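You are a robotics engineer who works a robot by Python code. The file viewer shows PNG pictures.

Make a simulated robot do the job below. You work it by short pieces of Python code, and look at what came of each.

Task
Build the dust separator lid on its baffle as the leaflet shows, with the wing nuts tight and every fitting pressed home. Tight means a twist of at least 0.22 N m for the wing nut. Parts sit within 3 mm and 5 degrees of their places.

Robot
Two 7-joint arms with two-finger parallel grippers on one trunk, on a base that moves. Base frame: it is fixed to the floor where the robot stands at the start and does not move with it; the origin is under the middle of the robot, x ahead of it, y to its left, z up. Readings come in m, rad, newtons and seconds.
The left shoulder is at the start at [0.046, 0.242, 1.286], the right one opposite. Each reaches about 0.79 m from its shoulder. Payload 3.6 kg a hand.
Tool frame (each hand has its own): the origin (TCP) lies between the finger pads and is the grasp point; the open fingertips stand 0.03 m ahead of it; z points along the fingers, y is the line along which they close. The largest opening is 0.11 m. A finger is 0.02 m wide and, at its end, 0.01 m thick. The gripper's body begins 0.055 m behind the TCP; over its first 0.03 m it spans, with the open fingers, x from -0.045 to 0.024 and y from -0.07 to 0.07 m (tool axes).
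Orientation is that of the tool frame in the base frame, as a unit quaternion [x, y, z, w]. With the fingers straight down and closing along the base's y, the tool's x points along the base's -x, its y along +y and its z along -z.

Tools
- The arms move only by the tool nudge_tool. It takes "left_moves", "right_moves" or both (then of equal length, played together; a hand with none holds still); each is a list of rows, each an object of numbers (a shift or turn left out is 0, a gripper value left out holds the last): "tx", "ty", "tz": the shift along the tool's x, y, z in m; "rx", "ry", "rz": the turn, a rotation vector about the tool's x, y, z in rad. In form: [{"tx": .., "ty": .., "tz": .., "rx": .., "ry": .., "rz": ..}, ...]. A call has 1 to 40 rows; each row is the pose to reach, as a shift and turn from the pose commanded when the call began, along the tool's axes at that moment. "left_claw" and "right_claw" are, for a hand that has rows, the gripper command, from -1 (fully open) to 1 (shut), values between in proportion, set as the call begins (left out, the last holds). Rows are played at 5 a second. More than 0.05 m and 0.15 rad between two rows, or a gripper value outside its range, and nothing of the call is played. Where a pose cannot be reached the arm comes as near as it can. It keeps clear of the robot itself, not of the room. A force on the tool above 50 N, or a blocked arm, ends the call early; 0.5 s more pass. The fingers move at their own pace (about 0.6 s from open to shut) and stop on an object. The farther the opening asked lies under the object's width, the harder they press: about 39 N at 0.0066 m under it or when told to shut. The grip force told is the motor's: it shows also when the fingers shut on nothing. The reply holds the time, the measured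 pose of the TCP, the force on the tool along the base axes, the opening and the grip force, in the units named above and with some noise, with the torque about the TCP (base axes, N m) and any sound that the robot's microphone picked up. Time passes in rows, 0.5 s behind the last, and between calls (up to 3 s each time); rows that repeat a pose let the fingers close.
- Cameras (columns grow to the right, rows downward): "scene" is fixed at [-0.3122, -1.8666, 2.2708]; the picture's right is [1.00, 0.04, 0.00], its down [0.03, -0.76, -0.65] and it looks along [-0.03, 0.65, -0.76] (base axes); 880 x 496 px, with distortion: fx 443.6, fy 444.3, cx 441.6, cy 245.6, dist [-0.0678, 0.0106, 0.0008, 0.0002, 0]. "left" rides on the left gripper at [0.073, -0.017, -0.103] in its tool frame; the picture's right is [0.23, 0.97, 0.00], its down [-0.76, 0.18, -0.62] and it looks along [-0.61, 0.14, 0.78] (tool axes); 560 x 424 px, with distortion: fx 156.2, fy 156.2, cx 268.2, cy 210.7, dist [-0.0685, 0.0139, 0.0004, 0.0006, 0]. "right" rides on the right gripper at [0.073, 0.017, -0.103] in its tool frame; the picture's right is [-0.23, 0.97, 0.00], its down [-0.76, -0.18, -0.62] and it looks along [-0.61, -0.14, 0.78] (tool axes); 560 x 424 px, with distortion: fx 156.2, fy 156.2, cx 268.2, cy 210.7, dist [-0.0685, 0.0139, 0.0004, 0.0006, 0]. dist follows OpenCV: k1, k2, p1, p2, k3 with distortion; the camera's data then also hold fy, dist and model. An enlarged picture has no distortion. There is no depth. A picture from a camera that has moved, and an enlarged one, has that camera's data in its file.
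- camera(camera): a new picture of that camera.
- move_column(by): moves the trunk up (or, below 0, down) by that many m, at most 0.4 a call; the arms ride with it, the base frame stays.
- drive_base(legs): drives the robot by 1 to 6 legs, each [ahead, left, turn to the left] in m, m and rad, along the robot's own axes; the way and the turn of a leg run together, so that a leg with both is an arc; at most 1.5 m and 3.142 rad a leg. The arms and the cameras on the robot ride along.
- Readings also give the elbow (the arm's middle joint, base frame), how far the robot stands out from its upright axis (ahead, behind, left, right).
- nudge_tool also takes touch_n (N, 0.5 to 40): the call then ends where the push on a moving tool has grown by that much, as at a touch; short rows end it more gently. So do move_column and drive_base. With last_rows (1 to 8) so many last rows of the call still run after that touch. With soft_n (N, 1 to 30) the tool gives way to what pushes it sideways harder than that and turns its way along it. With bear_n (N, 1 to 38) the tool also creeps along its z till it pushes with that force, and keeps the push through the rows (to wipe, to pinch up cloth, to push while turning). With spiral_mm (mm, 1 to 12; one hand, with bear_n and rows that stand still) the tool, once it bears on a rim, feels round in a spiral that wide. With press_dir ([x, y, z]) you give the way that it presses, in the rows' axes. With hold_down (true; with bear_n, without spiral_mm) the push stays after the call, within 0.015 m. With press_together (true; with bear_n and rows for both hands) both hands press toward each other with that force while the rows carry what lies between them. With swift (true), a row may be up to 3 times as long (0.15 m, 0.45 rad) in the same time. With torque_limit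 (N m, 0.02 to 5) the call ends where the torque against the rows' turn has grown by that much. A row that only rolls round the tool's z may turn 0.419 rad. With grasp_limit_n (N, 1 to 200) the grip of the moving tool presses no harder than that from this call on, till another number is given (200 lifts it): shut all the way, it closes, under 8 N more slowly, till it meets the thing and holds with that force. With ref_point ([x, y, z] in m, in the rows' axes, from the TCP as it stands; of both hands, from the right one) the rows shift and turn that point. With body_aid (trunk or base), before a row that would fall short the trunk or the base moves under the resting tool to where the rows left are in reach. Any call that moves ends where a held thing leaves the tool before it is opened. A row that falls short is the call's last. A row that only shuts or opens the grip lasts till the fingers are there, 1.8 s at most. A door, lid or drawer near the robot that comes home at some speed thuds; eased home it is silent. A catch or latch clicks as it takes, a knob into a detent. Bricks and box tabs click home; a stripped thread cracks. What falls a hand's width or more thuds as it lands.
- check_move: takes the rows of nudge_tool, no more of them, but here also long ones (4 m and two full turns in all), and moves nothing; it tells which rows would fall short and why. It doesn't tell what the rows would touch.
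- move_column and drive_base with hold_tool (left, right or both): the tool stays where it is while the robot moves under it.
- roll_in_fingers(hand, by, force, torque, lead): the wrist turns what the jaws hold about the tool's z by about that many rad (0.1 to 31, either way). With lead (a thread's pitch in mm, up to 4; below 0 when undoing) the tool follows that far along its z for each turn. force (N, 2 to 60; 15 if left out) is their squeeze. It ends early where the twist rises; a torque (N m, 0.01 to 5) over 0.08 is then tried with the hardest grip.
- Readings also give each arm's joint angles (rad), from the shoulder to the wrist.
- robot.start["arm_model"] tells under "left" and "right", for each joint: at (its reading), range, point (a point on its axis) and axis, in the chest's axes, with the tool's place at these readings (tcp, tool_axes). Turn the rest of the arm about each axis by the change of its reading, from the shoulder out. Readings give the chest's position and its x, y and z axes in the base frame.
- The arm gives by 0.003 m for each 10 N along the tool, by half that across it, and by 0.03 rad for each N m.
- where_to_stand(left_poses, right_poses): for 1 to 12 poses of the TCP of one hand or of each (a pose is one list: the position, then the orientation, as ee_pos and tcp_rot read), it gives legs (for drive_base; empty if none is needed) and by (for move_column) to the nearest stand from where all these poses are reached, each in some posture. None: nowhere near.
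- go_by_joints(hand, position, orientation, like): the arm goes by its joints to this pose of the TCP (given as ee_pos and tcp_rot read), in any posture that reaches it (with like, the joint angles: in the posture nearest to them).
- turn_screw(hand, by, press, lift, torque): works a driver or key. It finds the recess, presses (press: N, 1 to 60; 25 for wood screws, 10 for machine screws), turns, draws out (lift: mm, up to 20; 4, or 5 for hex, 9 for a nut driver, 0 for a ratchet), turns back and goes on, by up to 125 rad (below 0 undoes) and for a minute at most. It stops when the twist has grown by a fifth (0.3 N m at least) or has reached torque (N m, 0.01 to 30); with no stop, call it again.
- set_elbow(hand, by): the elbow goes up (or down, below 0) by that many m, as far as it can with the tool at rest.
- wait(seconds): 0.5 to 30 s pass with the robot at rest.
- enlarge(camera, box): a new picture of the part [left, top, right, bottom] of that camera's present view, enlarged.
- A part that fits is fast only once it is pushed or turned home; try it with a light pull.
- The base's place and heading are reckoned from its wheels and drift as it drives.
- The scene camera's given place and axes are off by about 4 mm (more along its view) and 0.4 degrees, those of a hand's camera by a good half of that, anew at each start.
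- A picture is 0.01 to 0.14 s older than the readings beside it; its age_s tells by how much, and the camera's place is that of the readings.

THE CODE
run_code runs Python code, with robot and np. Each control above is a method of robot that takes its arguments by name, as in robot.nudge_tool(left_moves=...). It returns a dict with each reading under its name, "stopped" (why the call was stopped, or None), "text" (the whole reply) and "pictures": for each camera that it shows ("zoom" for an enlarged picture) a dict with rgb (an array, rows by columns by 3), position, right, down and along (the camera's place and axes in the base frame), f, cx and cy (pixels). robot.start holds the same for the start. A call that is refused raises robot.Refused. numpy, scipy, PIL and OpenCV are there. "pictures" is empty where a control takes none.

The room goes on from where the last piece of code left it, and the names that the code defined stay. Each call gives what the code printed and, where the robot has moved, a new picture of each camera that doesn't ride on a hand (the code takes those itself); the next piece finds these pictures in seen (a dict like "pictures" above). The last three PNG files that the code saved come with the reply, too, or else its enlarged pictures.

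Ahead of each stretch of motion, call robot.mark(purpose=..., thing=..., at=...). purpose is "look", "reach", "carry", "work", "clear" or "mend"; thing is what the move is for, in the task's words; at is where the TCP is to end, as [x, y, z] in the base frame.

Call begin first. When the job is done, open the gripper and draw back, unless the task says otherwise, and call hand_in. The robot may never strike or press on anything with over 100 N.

Request:
begin()

```text
The code runs in /workdir/runs/start0.
time_s: 0.0
left_ee_pos: [0.4109, 0.0285, 1.2776]
left_tcp_rot: [0.0, 1.0, 0.001, 0.001]
left_wrist_force: [-0.2, -0.3, -0.4]
left_moment: [0.01, 0.0, 0.01]
left_width: 0.1104
left_finger_force: 0.1
left_joint angles: [2.231, 0.272, -1.73, 1.602, 2.747, -1.908, 1.899]
left_elbow: [0.3056, 0.2947, 1.4513]
right_ee_pos: [0.2988, -0.3695, 1.2808]
right_tcp_rot: [-0.001, 1.0, 0.0, 0.0]
right_wrist_force: [0.2, -0.1, -0.3]
right_moment: [-0.03, -0.04, 0.0]
right_width: 0.1101
right_finger_force: 0.0
right_joint angles: [0.29, 2.388, -0.023, 2.149, 2.861, -1.609, 0.855]
right_elbow: [0.0269, -0.4557, 1.5148]
trunk travel left (down, up): [-0.401, 0.362]
robot x, y, heading: [-0.0005, -0.0001, -0.004]
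stands out: [0.466, 0.27, 0.36, 0.532]
chest position: [0.0261, -0.0012, 1.2876]
chest axes: [[0.9973, 0.0, -0.0728], [0.0, 1.0, 0.0001], [0.0728, -0.0001, 0.9973]]
at 0 s; pictures: scene
```

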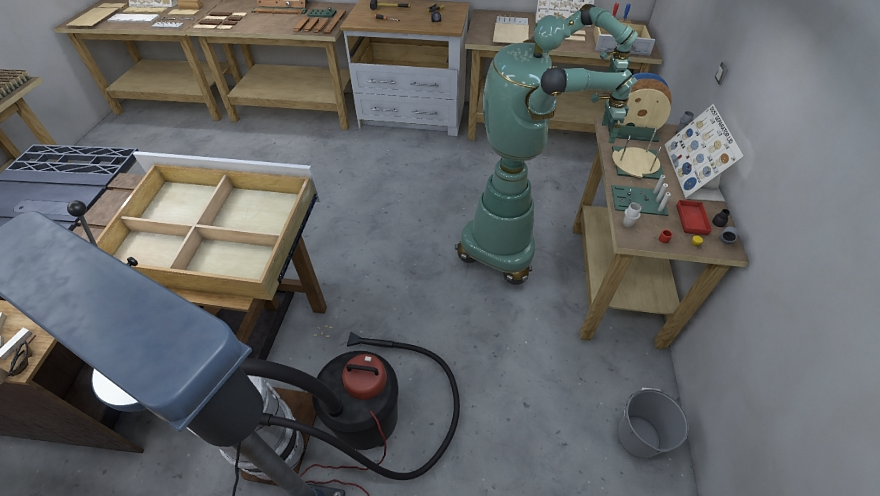

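```python
from PIL import Image
import numpy as np, cv2
def save(r,name,key=None):
    p=r['pictures']
    k=key or list(p.keys())[0]
    Image.fromarray(p[k]['rgb']).save(name)
    return p[k]
z1=save(robot.enlarge(camera='scene',box=[650,95,760,205]),'leaf.png')
print({k:v for k,v in z1.items() if k!='rgb'}, z1['rgb'].shape)
z2=save(robot.enlarge(camera='scene',box=[590,130,760,270]),'z2.png')
z3=save(robot.enlarge(camera='scene',box=[580,50,730,200]),'z3.png')
print(robot.start.keys())
```

```text
{'position': array([-0.3122, -1.8666,  2.2708]), 'right': array([0.9992, 0.0392, 0.    ]), 'down': array([ 0.0297, -0.7558, -0.6542]), 'along': array([-0.0256,  0.6537, -0.7563]), 'f': 1904.5, 'cx': -727.5, 'cy': 674.6, 'age_s': 0.085} (497, 880, 3)
dict_keys(['stopped', 'text', 'time_s', 'left_ee_pos', 'left_tcp_rot', 'left_wrist_force', 'left_moment', 'left_width', 'left_finger_force', 'left_joint angles', 'left_elbow', 'right_ee_pos', 'right_tcp_rot', 'right_wrist_force', 'right_moment', 'right_width', 'right_finger_force', 'right_joint angles', 'right_elbow', 'trunk travel left (down, up)', 'robot x, y, heading', 'stands out', 'chest position', 'chest axes', 'pictures', 'arm_model'])
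at 0 s; pictures: leaf.png, z2.png, z3.png
```

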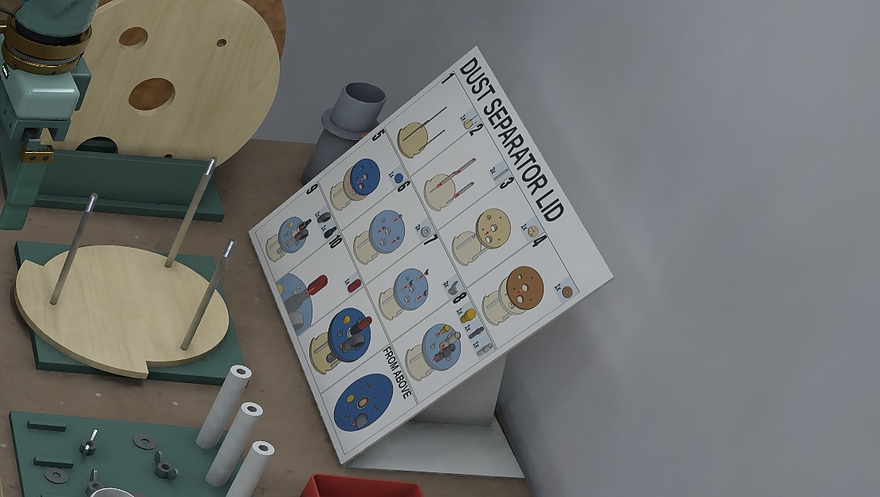

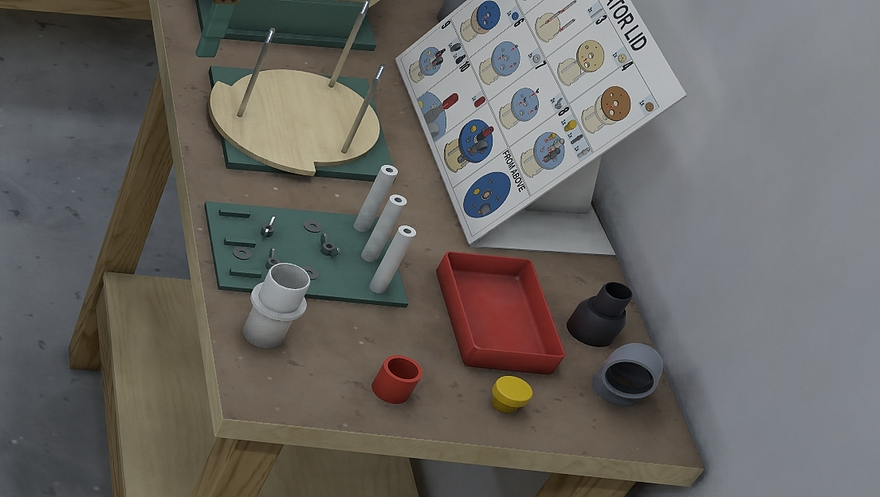

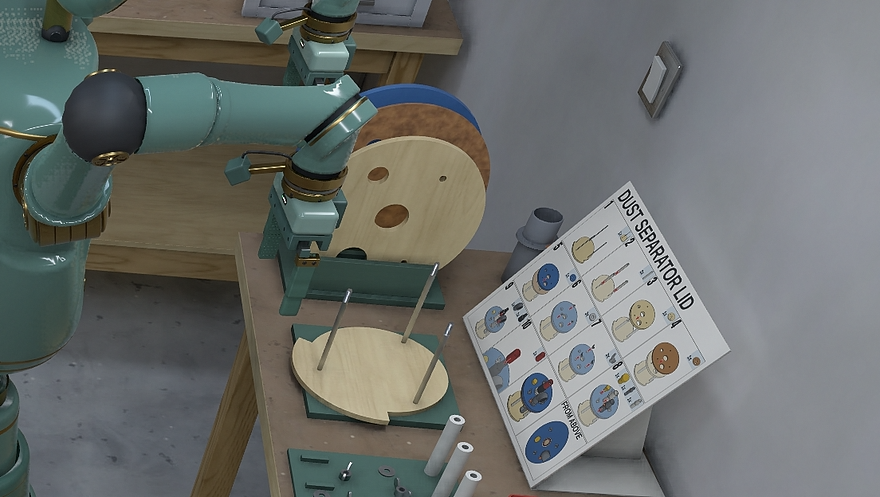

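```python
L0=save(robot.camera(camera='left'),'L0.png')
R0=save(robot.camera(camera='right'),'R0.png')
print({k:v for k,v in L0.items() if k!='rgb'})
print({k:v for k,v in R0.items() if k!='rgb'})
print(robot.start['arm_model'])
print({k:v for k,v in robot.start['pictures']['scene'].items() if k!='rgb'})
z=save(robot.enlarge(camera='scene',box=[662,100,748,202]),'leaf.png')
```

```text
{'position': array([0.3373, 0.0117, 1.3805]), 'right': array([-2.288e-01,  9.735e-01,  6.000e-04]), 'down': array([0.761 , 0.1784, 0.6237]), 'along': array([ 0.6071,  0.1432, -0.7817]), 'f': 156.2, 'cx': 268.2, 'cy': 210.7, 'fy': 156.2, 'dist': array([-0.0685,  0.0139,  0.0004,  0.0006,  0.    ]), 'model': 'radial', 'age_s': 0.085}
{'position': array([ 0.2251, -0.3521,  1.3835]), 'right': array([2.253e-01, 9.743e-01, 6.000e-04]), 'down': array([ 0.762 , -0.1766,  0.623 ]), 'along': array([ 0.6071, -0.1399, -0.7822]), 'f': 156.2, 'cx': 268.2, 'cy': 210.7, 'fy': 156.2, 'dist': array([-0.0685,  0.0139,  0.0004,  0.0006,  0.    ]), 'model': 'radial', 'age_s': 0.08}
{'left': {'at': [2.23001, 0.27227, -1.7298, 1.60274, 2.7475, -1.90799, 1.89909], 'range': [[-1.15192, 2.96706], [-0.40143, 2.56563], [-2.56563, 2.56563], [0.03491, 2.51327], [-2.86234, 2.86234], [-2.86234, 2.86234], [-3.00197, 3.00197]], 'point': [[0.0195, 0.1739, 0.0002], [0.0195, 0.2419, 0.0002], [0.0908, 0.2671, 0.0554], [0.2659, 0.2981, 0.1854], [0.3144, 0.2167, 0.2044], [0.3697, 0.0288, 0.2081], [0.3738, 0.0288, 0.1533]], 'axis': [[0.0, -1.0, 0.0001], [-0.6128, 0.0001, 0.7903], [-0.7611, -0.2691, -0.5901], [0.5714, 0.1523, -0.8064], [-0.2824, 0.9591, -0.0189], [-0.8543, 0.2786, 0.4388], [-0.0732, 0.0002, 0.9973]], 'slides': [False, False, False, False, False, False, False], 'tcp': [0.3836, 0.0288, 0.0186], 'tool_axes': [[-0.9973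, -0.0008, -0.0732], [-0.0008, 1.0, -0.0003], [0.0732, -0.0002, -0.9973]]}, 'right': {'at': [0.2906, 2.38744, -0.02234, 2.14902, 2.8599, -1.60989, 0.85608], 'range': [[-1.15192, 2.96706], [-0.40143, 2.56563], [-2.56563, 2.56563], [0.03491, 2.51327], [-2.86234, 2.86234], [-2.86234, 2.86234], [-3.00197, 3.00197]], 'point': [[0.0195, -0.1735, 0.0003], [0.0195, -0.2415, 0.0003], [-0.0001, -0.3056, 0.0656], [-0.0177, -0.4556, 0.2261], [0.0774, -0.4393, 0.2333], [0.2575, -0.3687, 0.2032], [0.2616, -0.3687, 0.1483]], 'axis': [[0.0, -1.0, 0.0001], [-0.958, 0.0, -0.2868], [-0.209, -0.6846, 0.6983], [-0.1749, 0.7288, 0.6621], [0.92, 0.3605, -0.1538], [0.6901, -0.566, -0.4511], [0.0732, 0.0004, -0.9973]], 'slides': [False, False, False, False, False, False, False], 'tcp': [0.2714, -0.3687, 0.0137], 'tool_axes': [[-0.9973, -0.0021, -0.0732], [-0.0021, 1.0, 0.0002], [0.0732, 0.0004, -0.9973]]}}
{'position': array([-0.3122, -1.8666,  2.2708]), 'right': array([0.9992, 0.0392, 0.    ]), 'down': array([ 0.0297, -0.7558, -0.6542]), 'along': array([-0.0256,  0.6537, -0.7563]), 'f': 443.6, 'cx': 441.6, 'cy': 245.6, 'fy': 444.3, 'dist': array([-0.0678,  0.0106,  0.0008,  0.0002,  0.    ]), 'model': 'radial', 'age_s': 0.085}
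at 0 s; pictures: L0.png, R0.png, leaf.png
```

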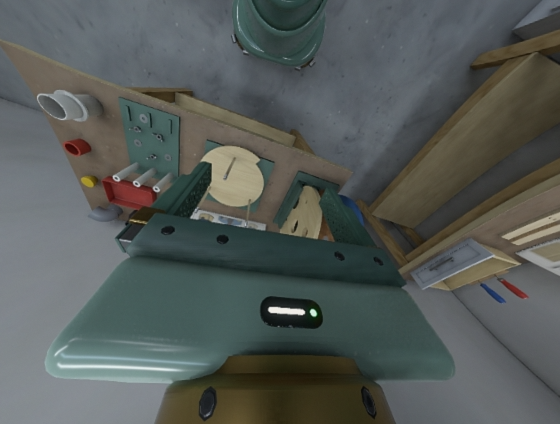

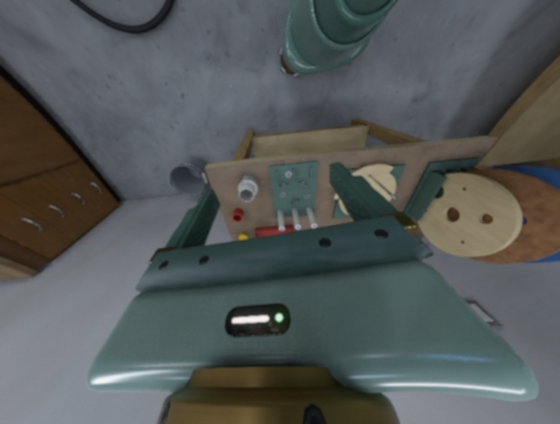

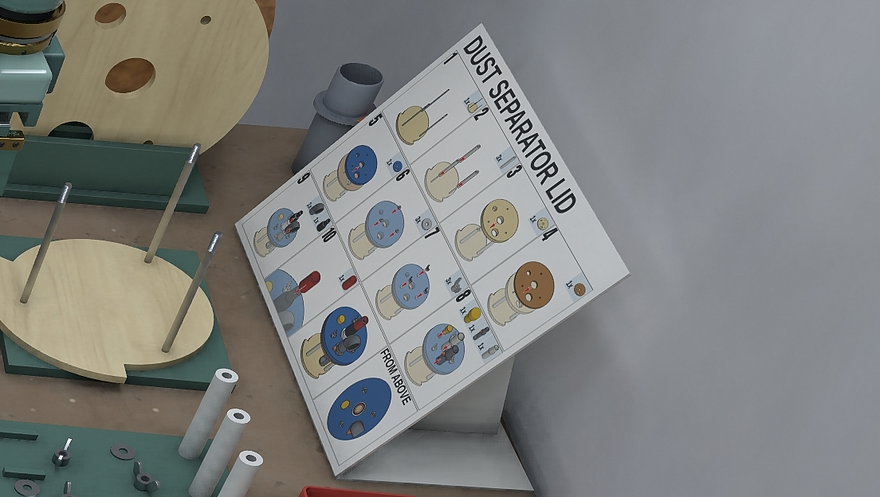

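```python
def proj(c,P):
    P=np.atleast_2d(P)-c['position']
    x=P@c['right']/(P@c['along']); y=P@c['down']/(P@c['along'])
    if 'dist' in c and c.get('dist') is not None:
        k1,k2,p1,p2,k3=c['dist']; r2=x*x+y*y; g=1+k1*r2+k2*r2*r2+k3*r2**3
        x,y=x*g+2*p1*x*y+p2*(r2+2*x*x), y*g+p1*(r2+2*y*y)+2*p2*x*y
    return np.stack([c['f']*x+c['cx'],c.get('fy',c['f'])*y+c['cy']],1)
def ray(c,u,v):
    if 'dist' in c and c.get('dist') is not None:
        K=np.array([[c['f'],0,c['cx']],[0,c.get('fy',c['f']),c['cy']],[0,0,1]])
        x,y=cv2.undistortPointsIter(np.array([[[u,v]]],float),K,np.array(c['dist'],float),None,None,(cv2.TERM_CRITERIA_COUNT|cv2.TERM_CRITERIA_EPS,100,1e-9))[0,0]
    else:
        x=(u-c['cx'])/c['f'];y=(v-c['cy'])/c.get('fy',c['f'])
    d=x*c['right']+y*c['down']+c['along']
    return d/np.linalg.norm(d)
def onz(c,u,v,z):
    d=ray(c,u,v); return c['position']+d*(z-c['position'][2])/d[2]
def onplane(c,u,v,p0,n):
    d=ray(c,u,v); return c['position']+d*((np.array(p0)-c['position'])@n)/(d@n)
def tri(obs):
    A=np.zeros((3,3));b=np.zeros(3)
    for c,u,v in obs:
        d=ray(c,u,v);M=np.eye(3)-np.outer(d,d);A+=M;b+=M@c['position']
    P=np.linalg.solve(A,b)
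    res=[np.linalg.norm(np.cross(ray(c,u,v),P-c['position'])) for c,u,v in obs]
    return P,np.round(res,4)
corn=[(482,24),(630,272),(335,477),(235,225)]
rays=[ray(z,*c) for c in corn]
W,H=1400,1200
def rect(zz):
    src=proj(zz,np.array([z['position']+r for r in rays])).astype(np.float32)
    M=cv2.getPerspectiveTransform(src,np.float32([[0,0],[W,0],[W,H],[0,H]]))
    return cv2.warpPerspective(zz['rgb'].astype(np.float32),M,(W,H),flags=cv2.INTER_CUBIC), cv2.warpPerspective(np.ones(zz['rgb'].shape[:2],np.float32),M,(W,H),flags=cv2.INTER_NEAREST)
acc=np.zeros((H,W,3));wt=np.zeros((H,W))
for i in range(3):
  for box in ([660,100,750,150],[660,125,750,175],[660,152,750,202]):
    zz=robot.enlarge(camera='scene',box=[box[0]+i,box[1],box[2]+i,box[3]])['pictures']['zoom']
    a,w=rect(zz); w=cv2.erode(w,np.ones((15,15)));acc+=a*w[...,None];wt+=w
out=np.clip(acc/np.maximum(wt,1e-3)[...,None],0,255).astype(np.uint8)
Image.fromarray(out).save('leafr.png');print(zz['f'])
```

```text
3999.5
at 0 s; pictures: leafr.png
```

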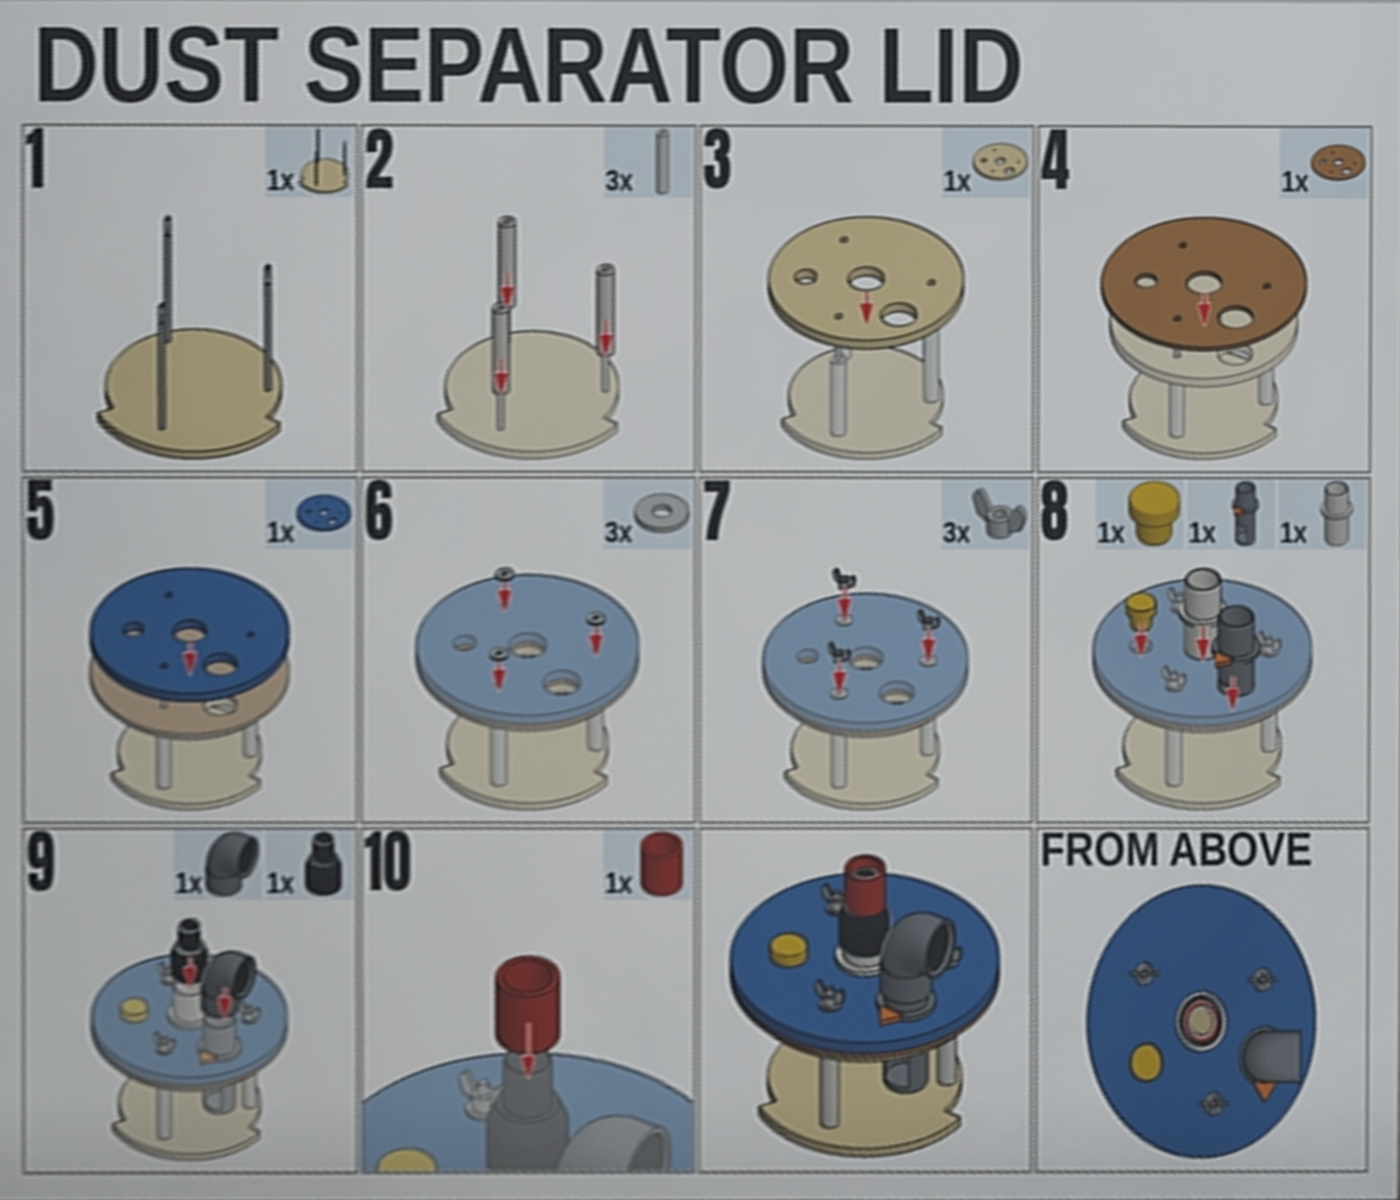

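```python
im=Image.fromarray(out).resize((1680,1200),Image.LANCZOS)
im.crop((830,820,1680,1190)).resize((1700,740),Image.LANCZOS).save('a.png')
im.crop((1230,470,1680,830)).resize((1350,1080),Image.LANCZOS).save('b.png')
im.crop((0,820,850,1190)).resize((1700,740),Image.LANCZOS).save('c.png')
leaf_im=im
```

```text
at 0 s; pictures: a.png, b.png, c.png
```

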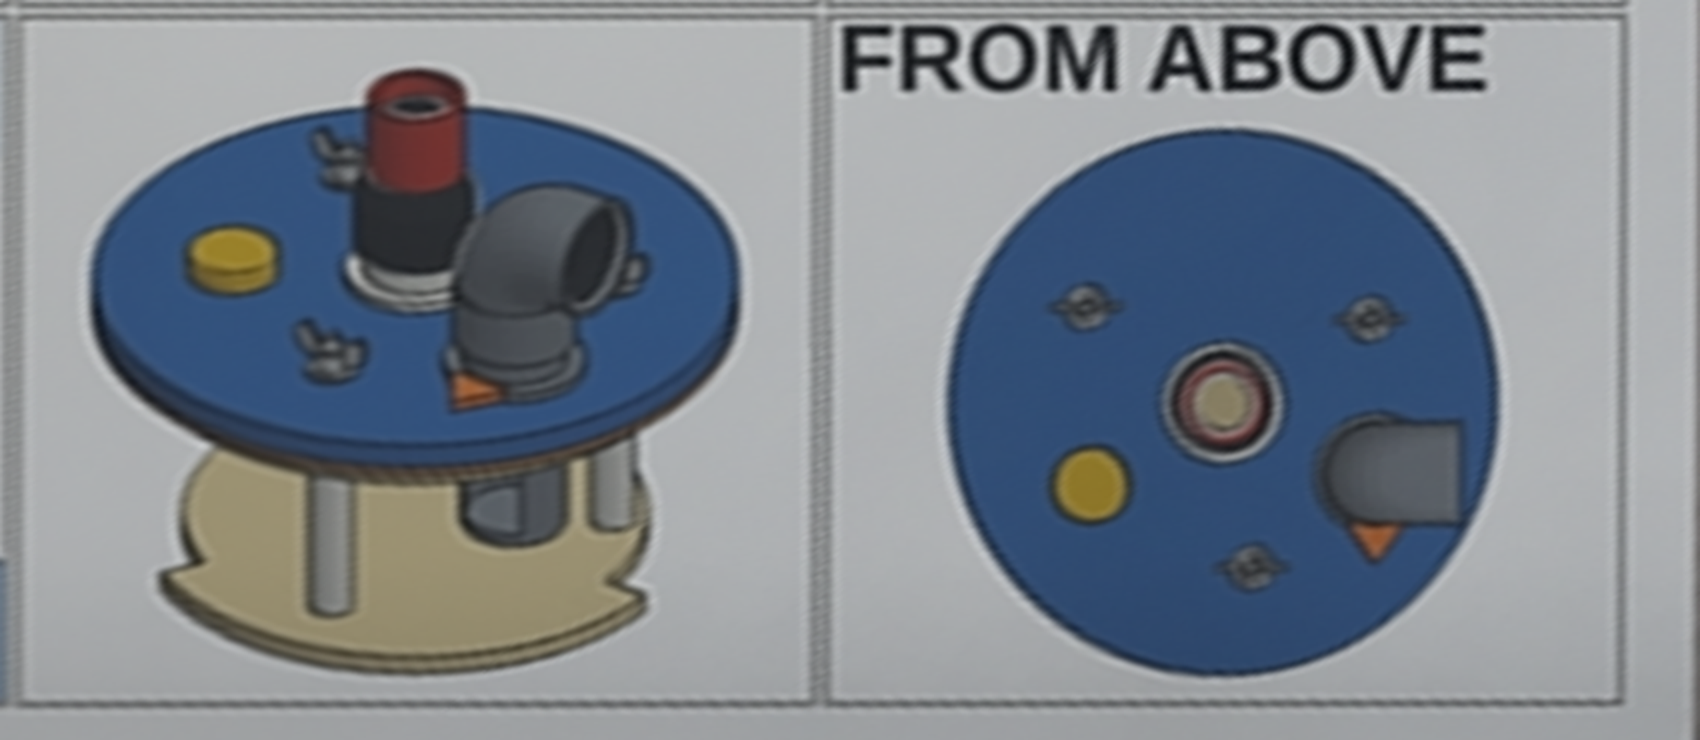

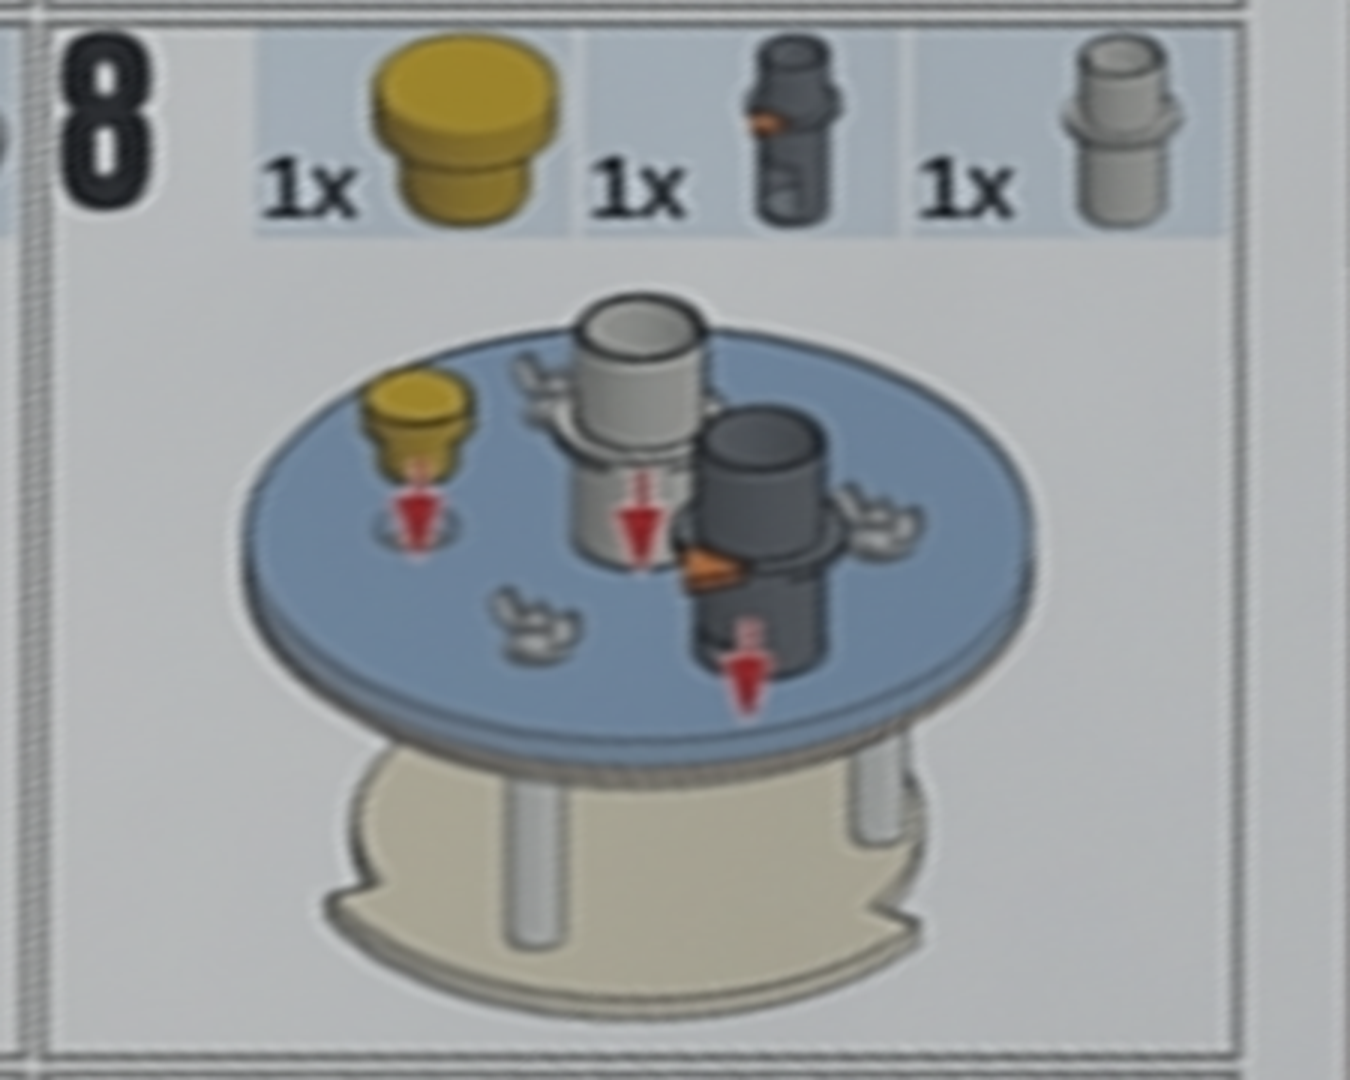

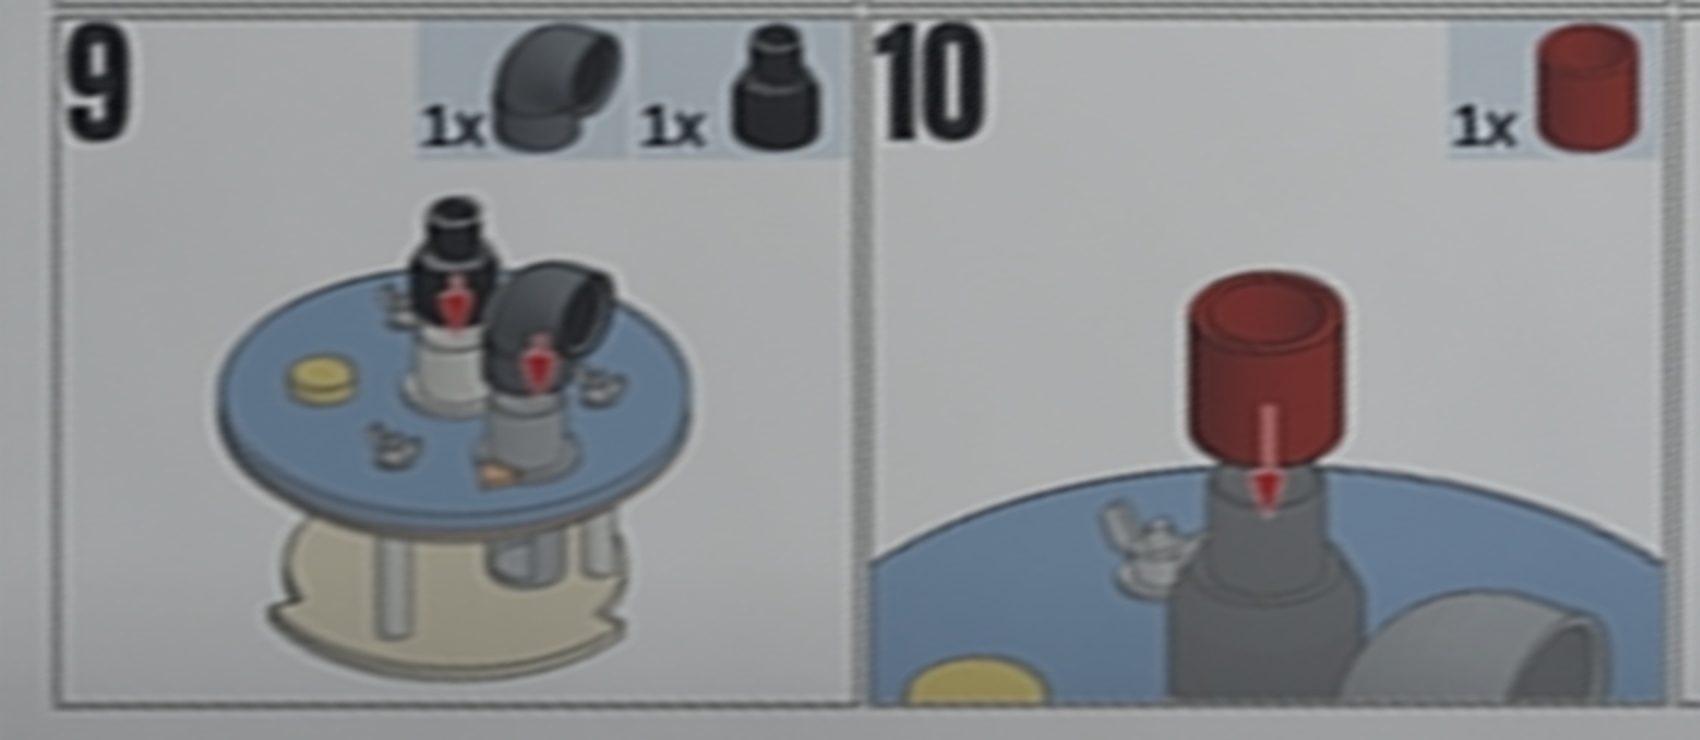

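```python
def zoom(cam,box,name,scale=1):
    p=robot.enlarge(camera=cam,box=list(box))['pictures']['zoom']
    im=Image.fromarray(p['rgb'])
    if scale!=1: im=im.resize((int(im.width*scale),int(im.height*scale)),Image.LANCZOS)
    if name: im.save(name)
    return p
S1=zoom('scene',[600,130,690,182],'a.png',1.5)
S2=zoom('scene',[605,175,695,230],'b.png',1.5)
S3=zoom('scene',[650,195,750,255],'c.png',1.5)
print(S1['f'],S2['f'],S3['f'])
```

```text
4050.2 3906.2 3559.6
at 0 s; pictures: a.png, b.png, c.png
```

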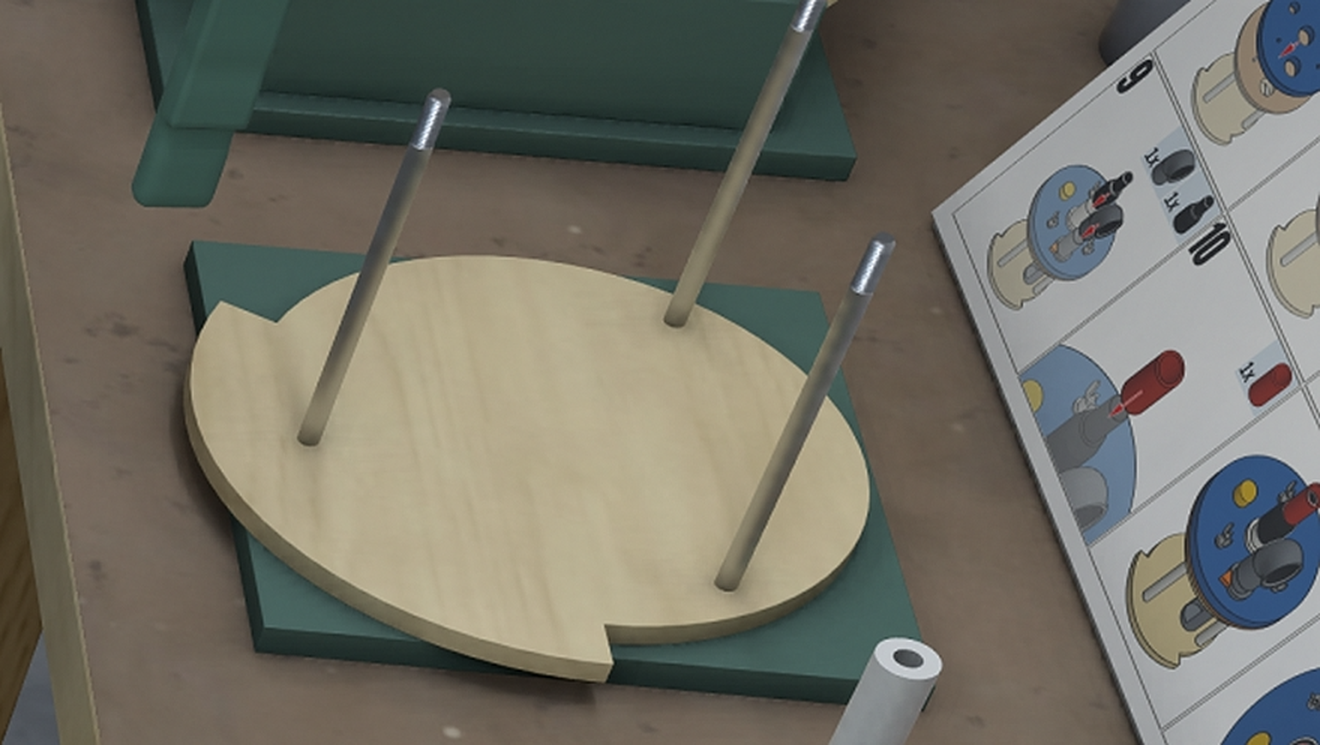

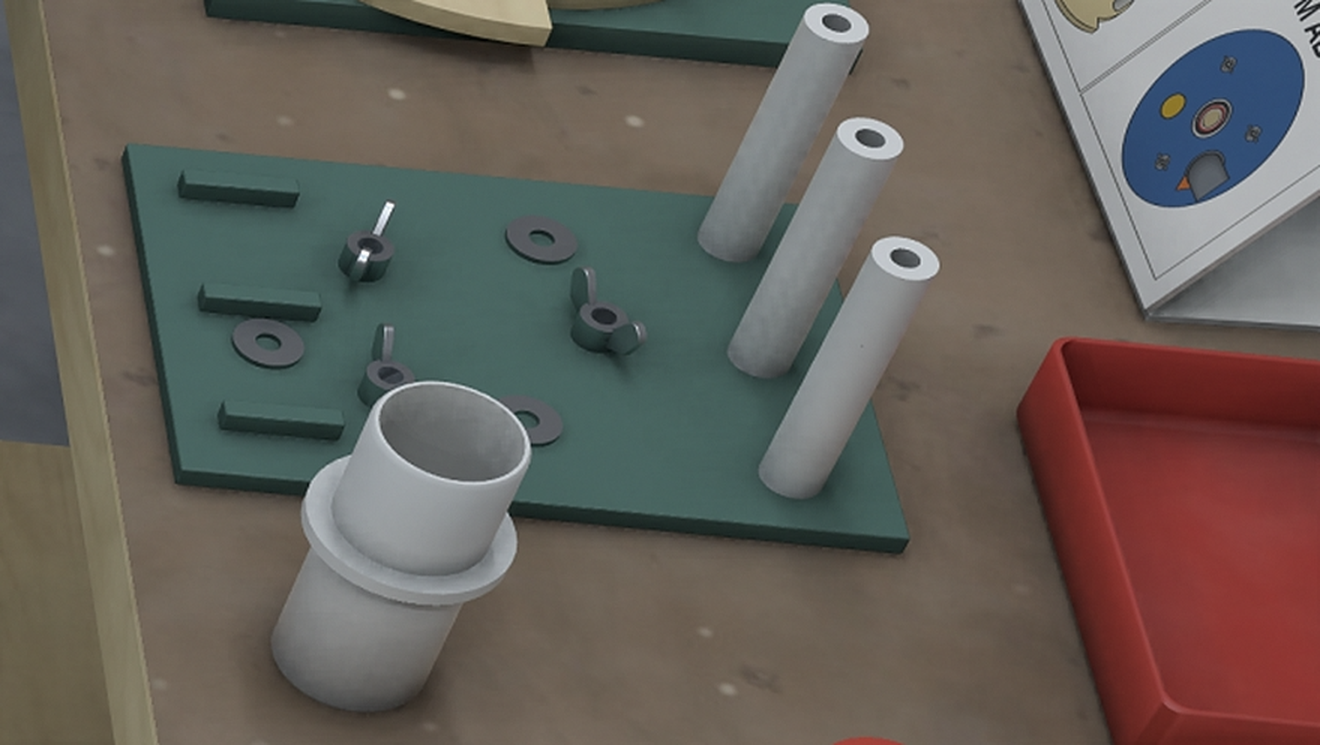

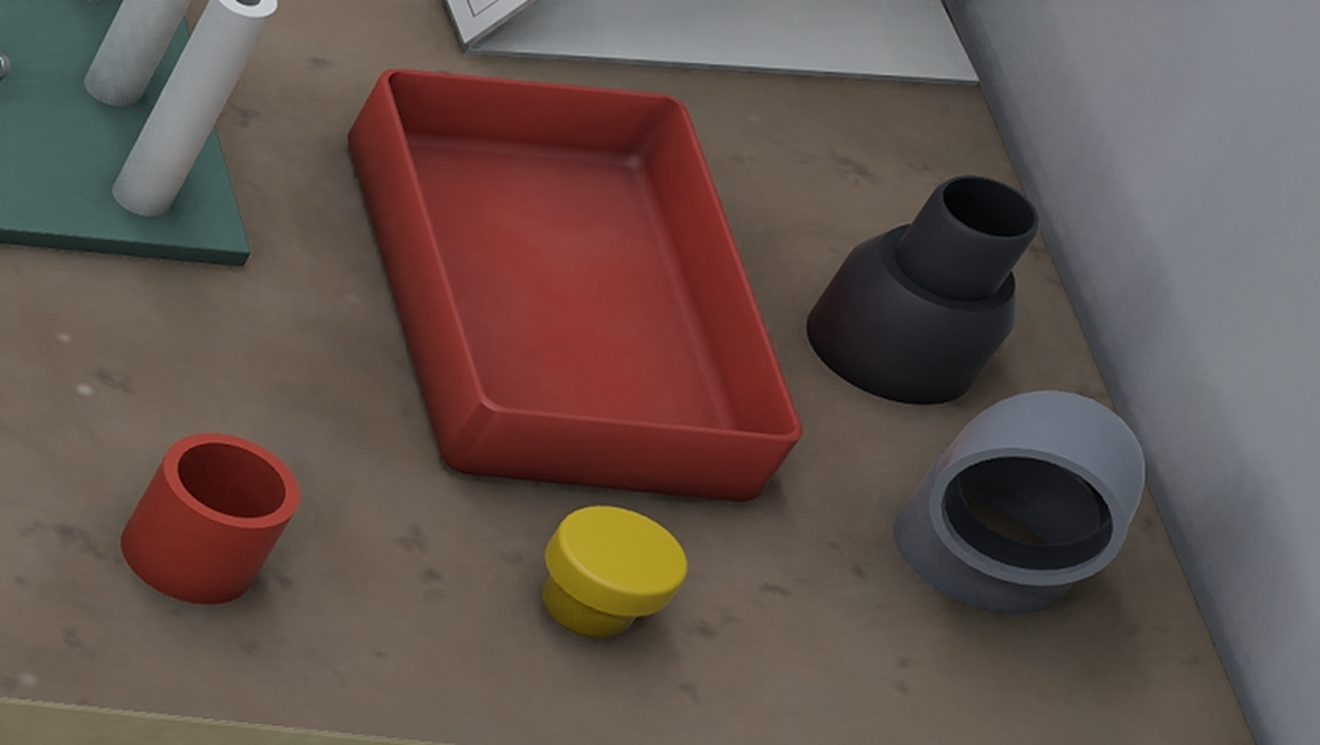

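```python
La=zoom('left',[180,120,300,230],'a.png',1.5)
Lb=zoom('left',[90,85,200,215],'b.png',1.5)
Lc=zoom('left',[20,75,140,230],'c.png',1.5)
print(La['f'],La['rgb'].shape)
```

```text
572.8 (420, 560, 3)
at 0 s; pictures: a.png, b.png, c.png
```

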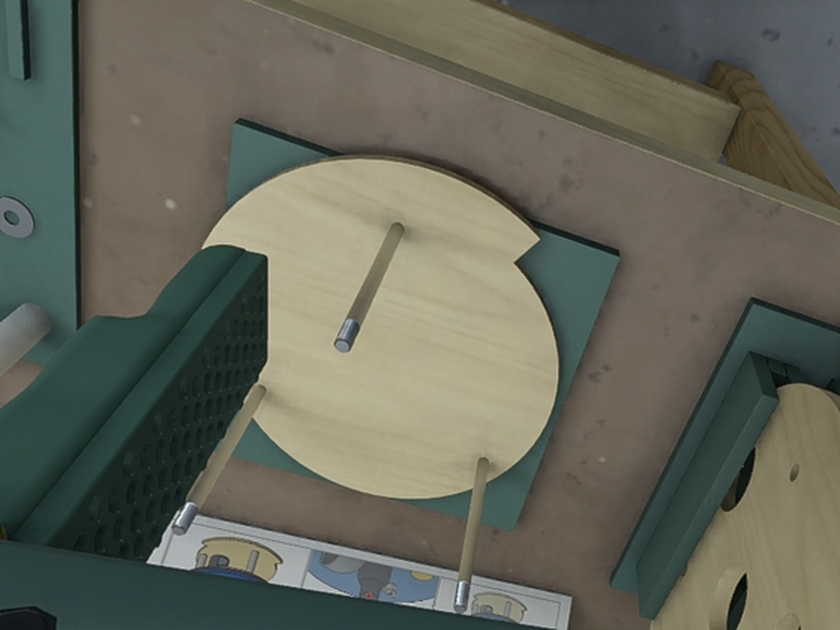

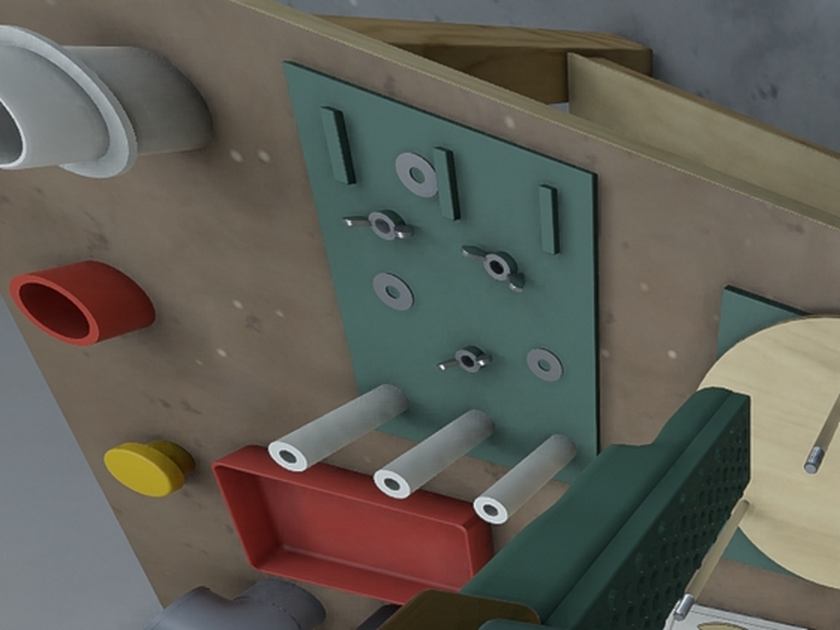

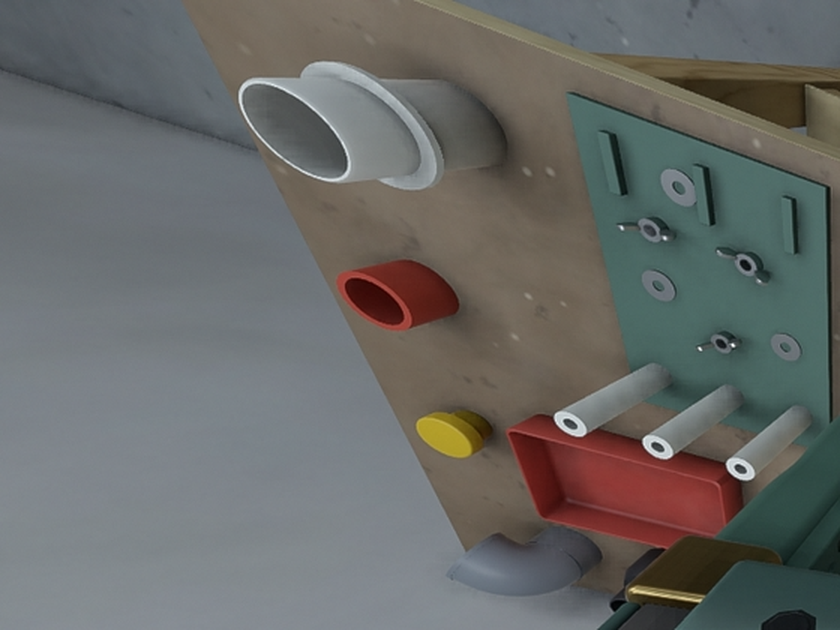

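```python
Ra=zoom('right',[400,140,560,290],'a.png',1.5)
Ld=zoom('left',[260,150,400,260],'b.png',1.5)
S4=zoom('scene',[600,65,700,150],'c.png',1.5)
```

```text
at 0 s; pictures: a.png, b.png, c.png
```

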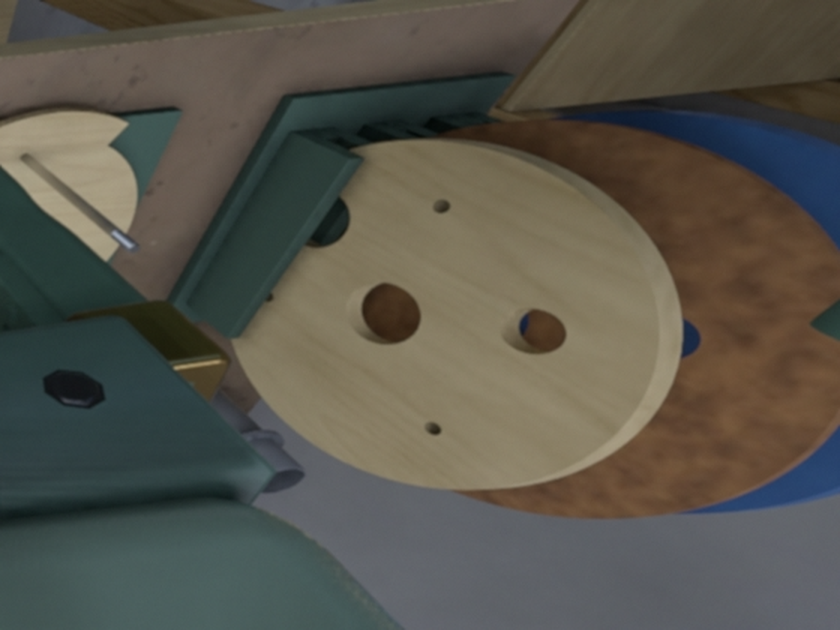

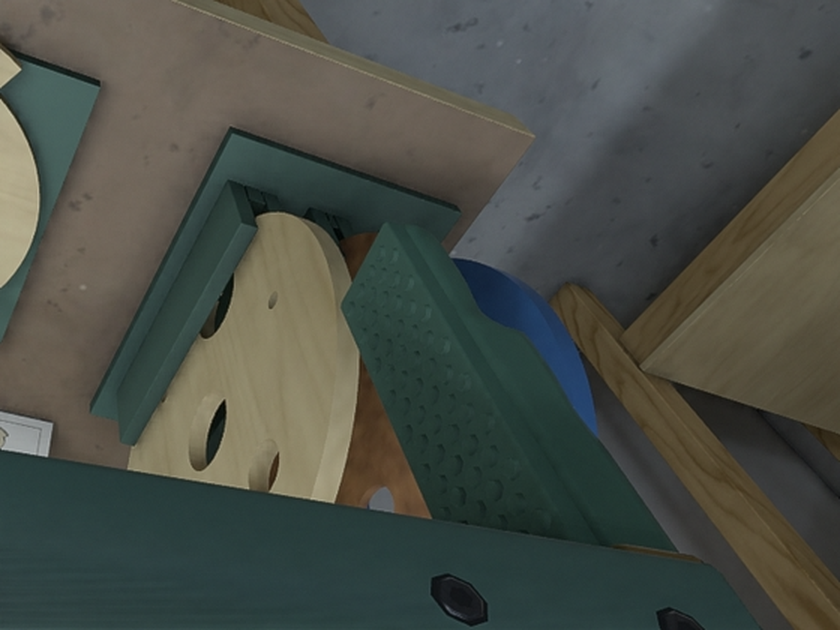

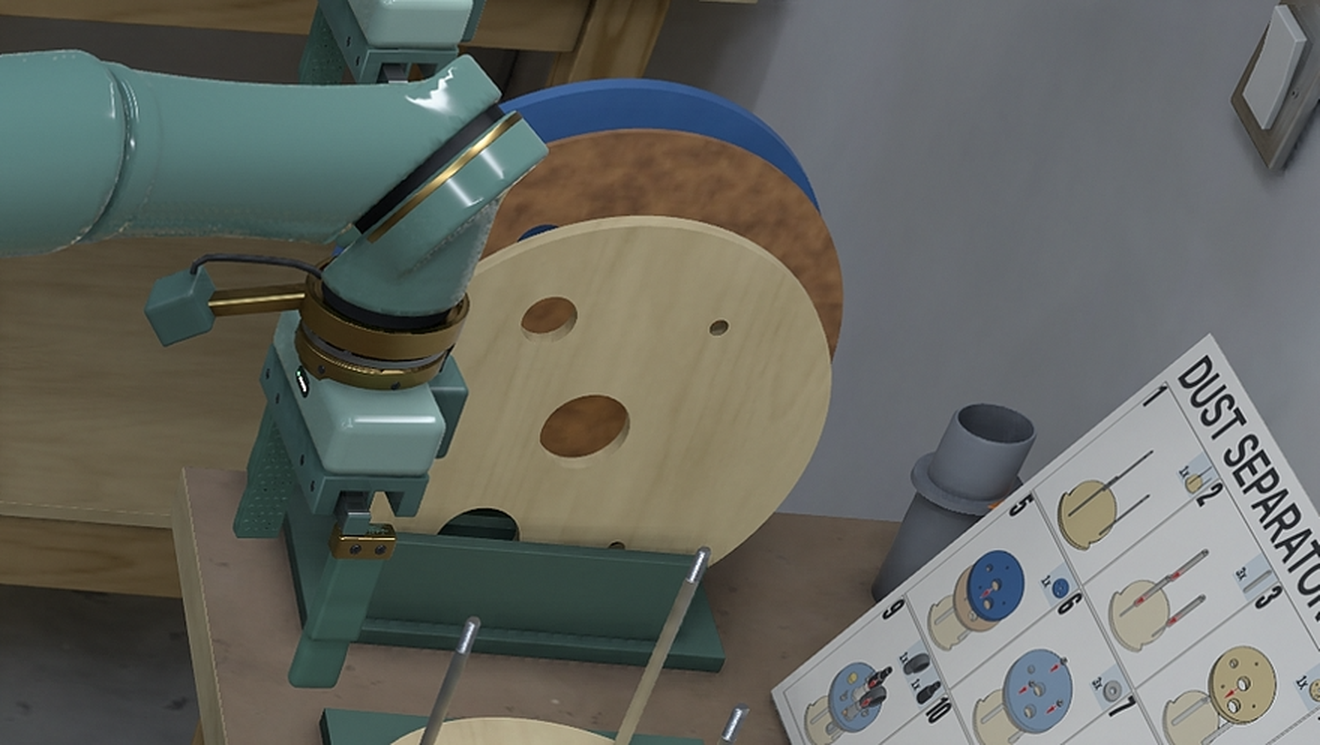

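```python
def o(c,u,v,s=1.5): return (c,(u+.5)/s-.5,(v+.5)/s-.5)
pts={
'Atop':[o(S1,438,96),o(La,343,345),o(Ra,134,246)],
'Btop':[o(S4,703,552),o(La,460,607)],
'Ctop':[o(S1,883,241),o(La,180,527)],
'Abase':[o(S1,309,440),o(La,398,228),o(Ra,25,157)],
'Bbase':[o(S1,675,321),o(La,483,462)],
'Cbase':[o(S1,727,584),o(La,260,390)],
'notch_out':[o(S1,220,301),o(La,540,238),o(Ra,128,121)],
'notch_in':[o(S1,277,322),o(La,515,263),o(Ra,109,146)],
'matcorner':[o(S1,193,241),o(La,620,256),o(Ra,180,109)],
'sp1':[o(S2,836,22),o(Lb,490,510)],
'sp2':[o(S2,870,138),o(Lb,392,484)],
'sp3':[o(S2,905,258),o(Lb,288,457)],
'w1':[o(S2,541,238),o(Lb,545,364)],
'w2':[o(S2,268,342),o(Lb,417,175)],
'w3':[o(S2,528,419),o(Lb,393,291)],
'n1':[o(S2,369,244),o(Lb,497,267)],
'n2':[o(S2,604,316),o(Lb,467,360)],
'n3':[o(S2,390,375),o(Lb,383,225)],
'white':[o(S2,454,432),o(Lc,295,130)],
'red':[o(S3,232,480),o(Lc,374,299)],
'yellow':[o(S3,617,551),o(Lc,446,436)],
'spot1':[o(S2,397,94),o(Lb,645,286)],
'spot2':[o(S2,634,121),o(Lb,672,353)],
'spot3':[o(S2,705,632),o(Lb,264,155)],
'trayc':[o(S2,128,144),o(Lb,594,174)],
'hole':[o(S4,719,328),o(Ra,433,429)],
'holeplug':[o(S4,549,319),o(Ra,534,330)],
'holec':[o(S4,585,431),o(Ra,384,313)],
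'inlet':[o(S4,995,423),o(Ra,281,480)],
}
P0={}
for k,v in pts.items():
    P,r=tri(v);P0[k]=P;print(k,P.round(4),r)
```

```text
Atop [ 0.5324 -0.0532  1.0278] [0.0075 0.004  0.0038]
Btop [0.6798 0.0209 1.0291] [0.005 0.005]
Ctop [ 0.6591 -0.1302  1.0267] [0.004 0.004]
Abase [ 0.5343 -0.0529  0.8789] [0.0079 0.0029 0.005 ]
Bbase [0.683  0.0214 0.8804] [0.0055 0.0055]
Cbase [ 0.6608 -0.1311  0.8794] [0.005 0.005]
notch_out [0.5204 0.0294 0.8779] [0.0079 0.0039 0.004 ]
notch_in [0.5392 0.0176 0.879 ] [0.0086 0.0031 0.0056]
matcorner [0.5242 0.0792 0.868 ] [0.008  0.0035 0.0046]
sp1 [ 0.6487 -0.2751  0.9664] [0.0045 0.0045]
sp2 [ 0.6428 -0.3346  0.9658] [0.0043 0.0043]
sp3 [ 0.6368 -0.3942  0.9657] [0.0043 0.0043]
w1 [ 0.5827 -0.2777  0.8665] [0.0045 0.0045]
w2 [ 0.4741 -0.3358  0.8658] [0.0047 0.0047]
w3 [ 0.5536 -0.3715  0.8665] [0.0039 0.0039]
n1 [ 0.5166 -0.2928  0.8746] [0.0049 0.0049]
n2 [ 0.5885 -0.3272  0.8751] [0.0043 0.0043]
n3 [ 0.5074 -0.3596  0.8741] [0.0044 0.0044]
white [ 0.4691 -0.4802  0.9617] [0.0032 0.0032]
red [ 0.6045 -0.5704  0.897 ] [0.0025 0.0025]
yellow [ 0.7353 -0.5893  0.8876] [0.0032 0.0032]
spot1 [ 0.5294 -0.2072  0.8659] [0.0142 0.0142]
spot2 [ 0.6015 -0.2048  0.8471] [0.0329 0.0329]
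spot3 [ 0.5407 -0.4661  0.848 ] [0.0455 0.0455]
trayc [ 0.4492 -0.2289  0.8618] [0.0044 0.0044]
hole [0.6891 0.1356 1.104 ] [0.0014 0.0014]
holeplug [0.5878 0.1336 1.1083] [0.0011 0.0011]
holec [0.6372 0.1393 1.0337] [0.0033 0.0033]
inlet [0.9142 0.2015 1.0051] [0.0017 0.0017]
at 0 s; pictures: none, as the robot has not moved
```

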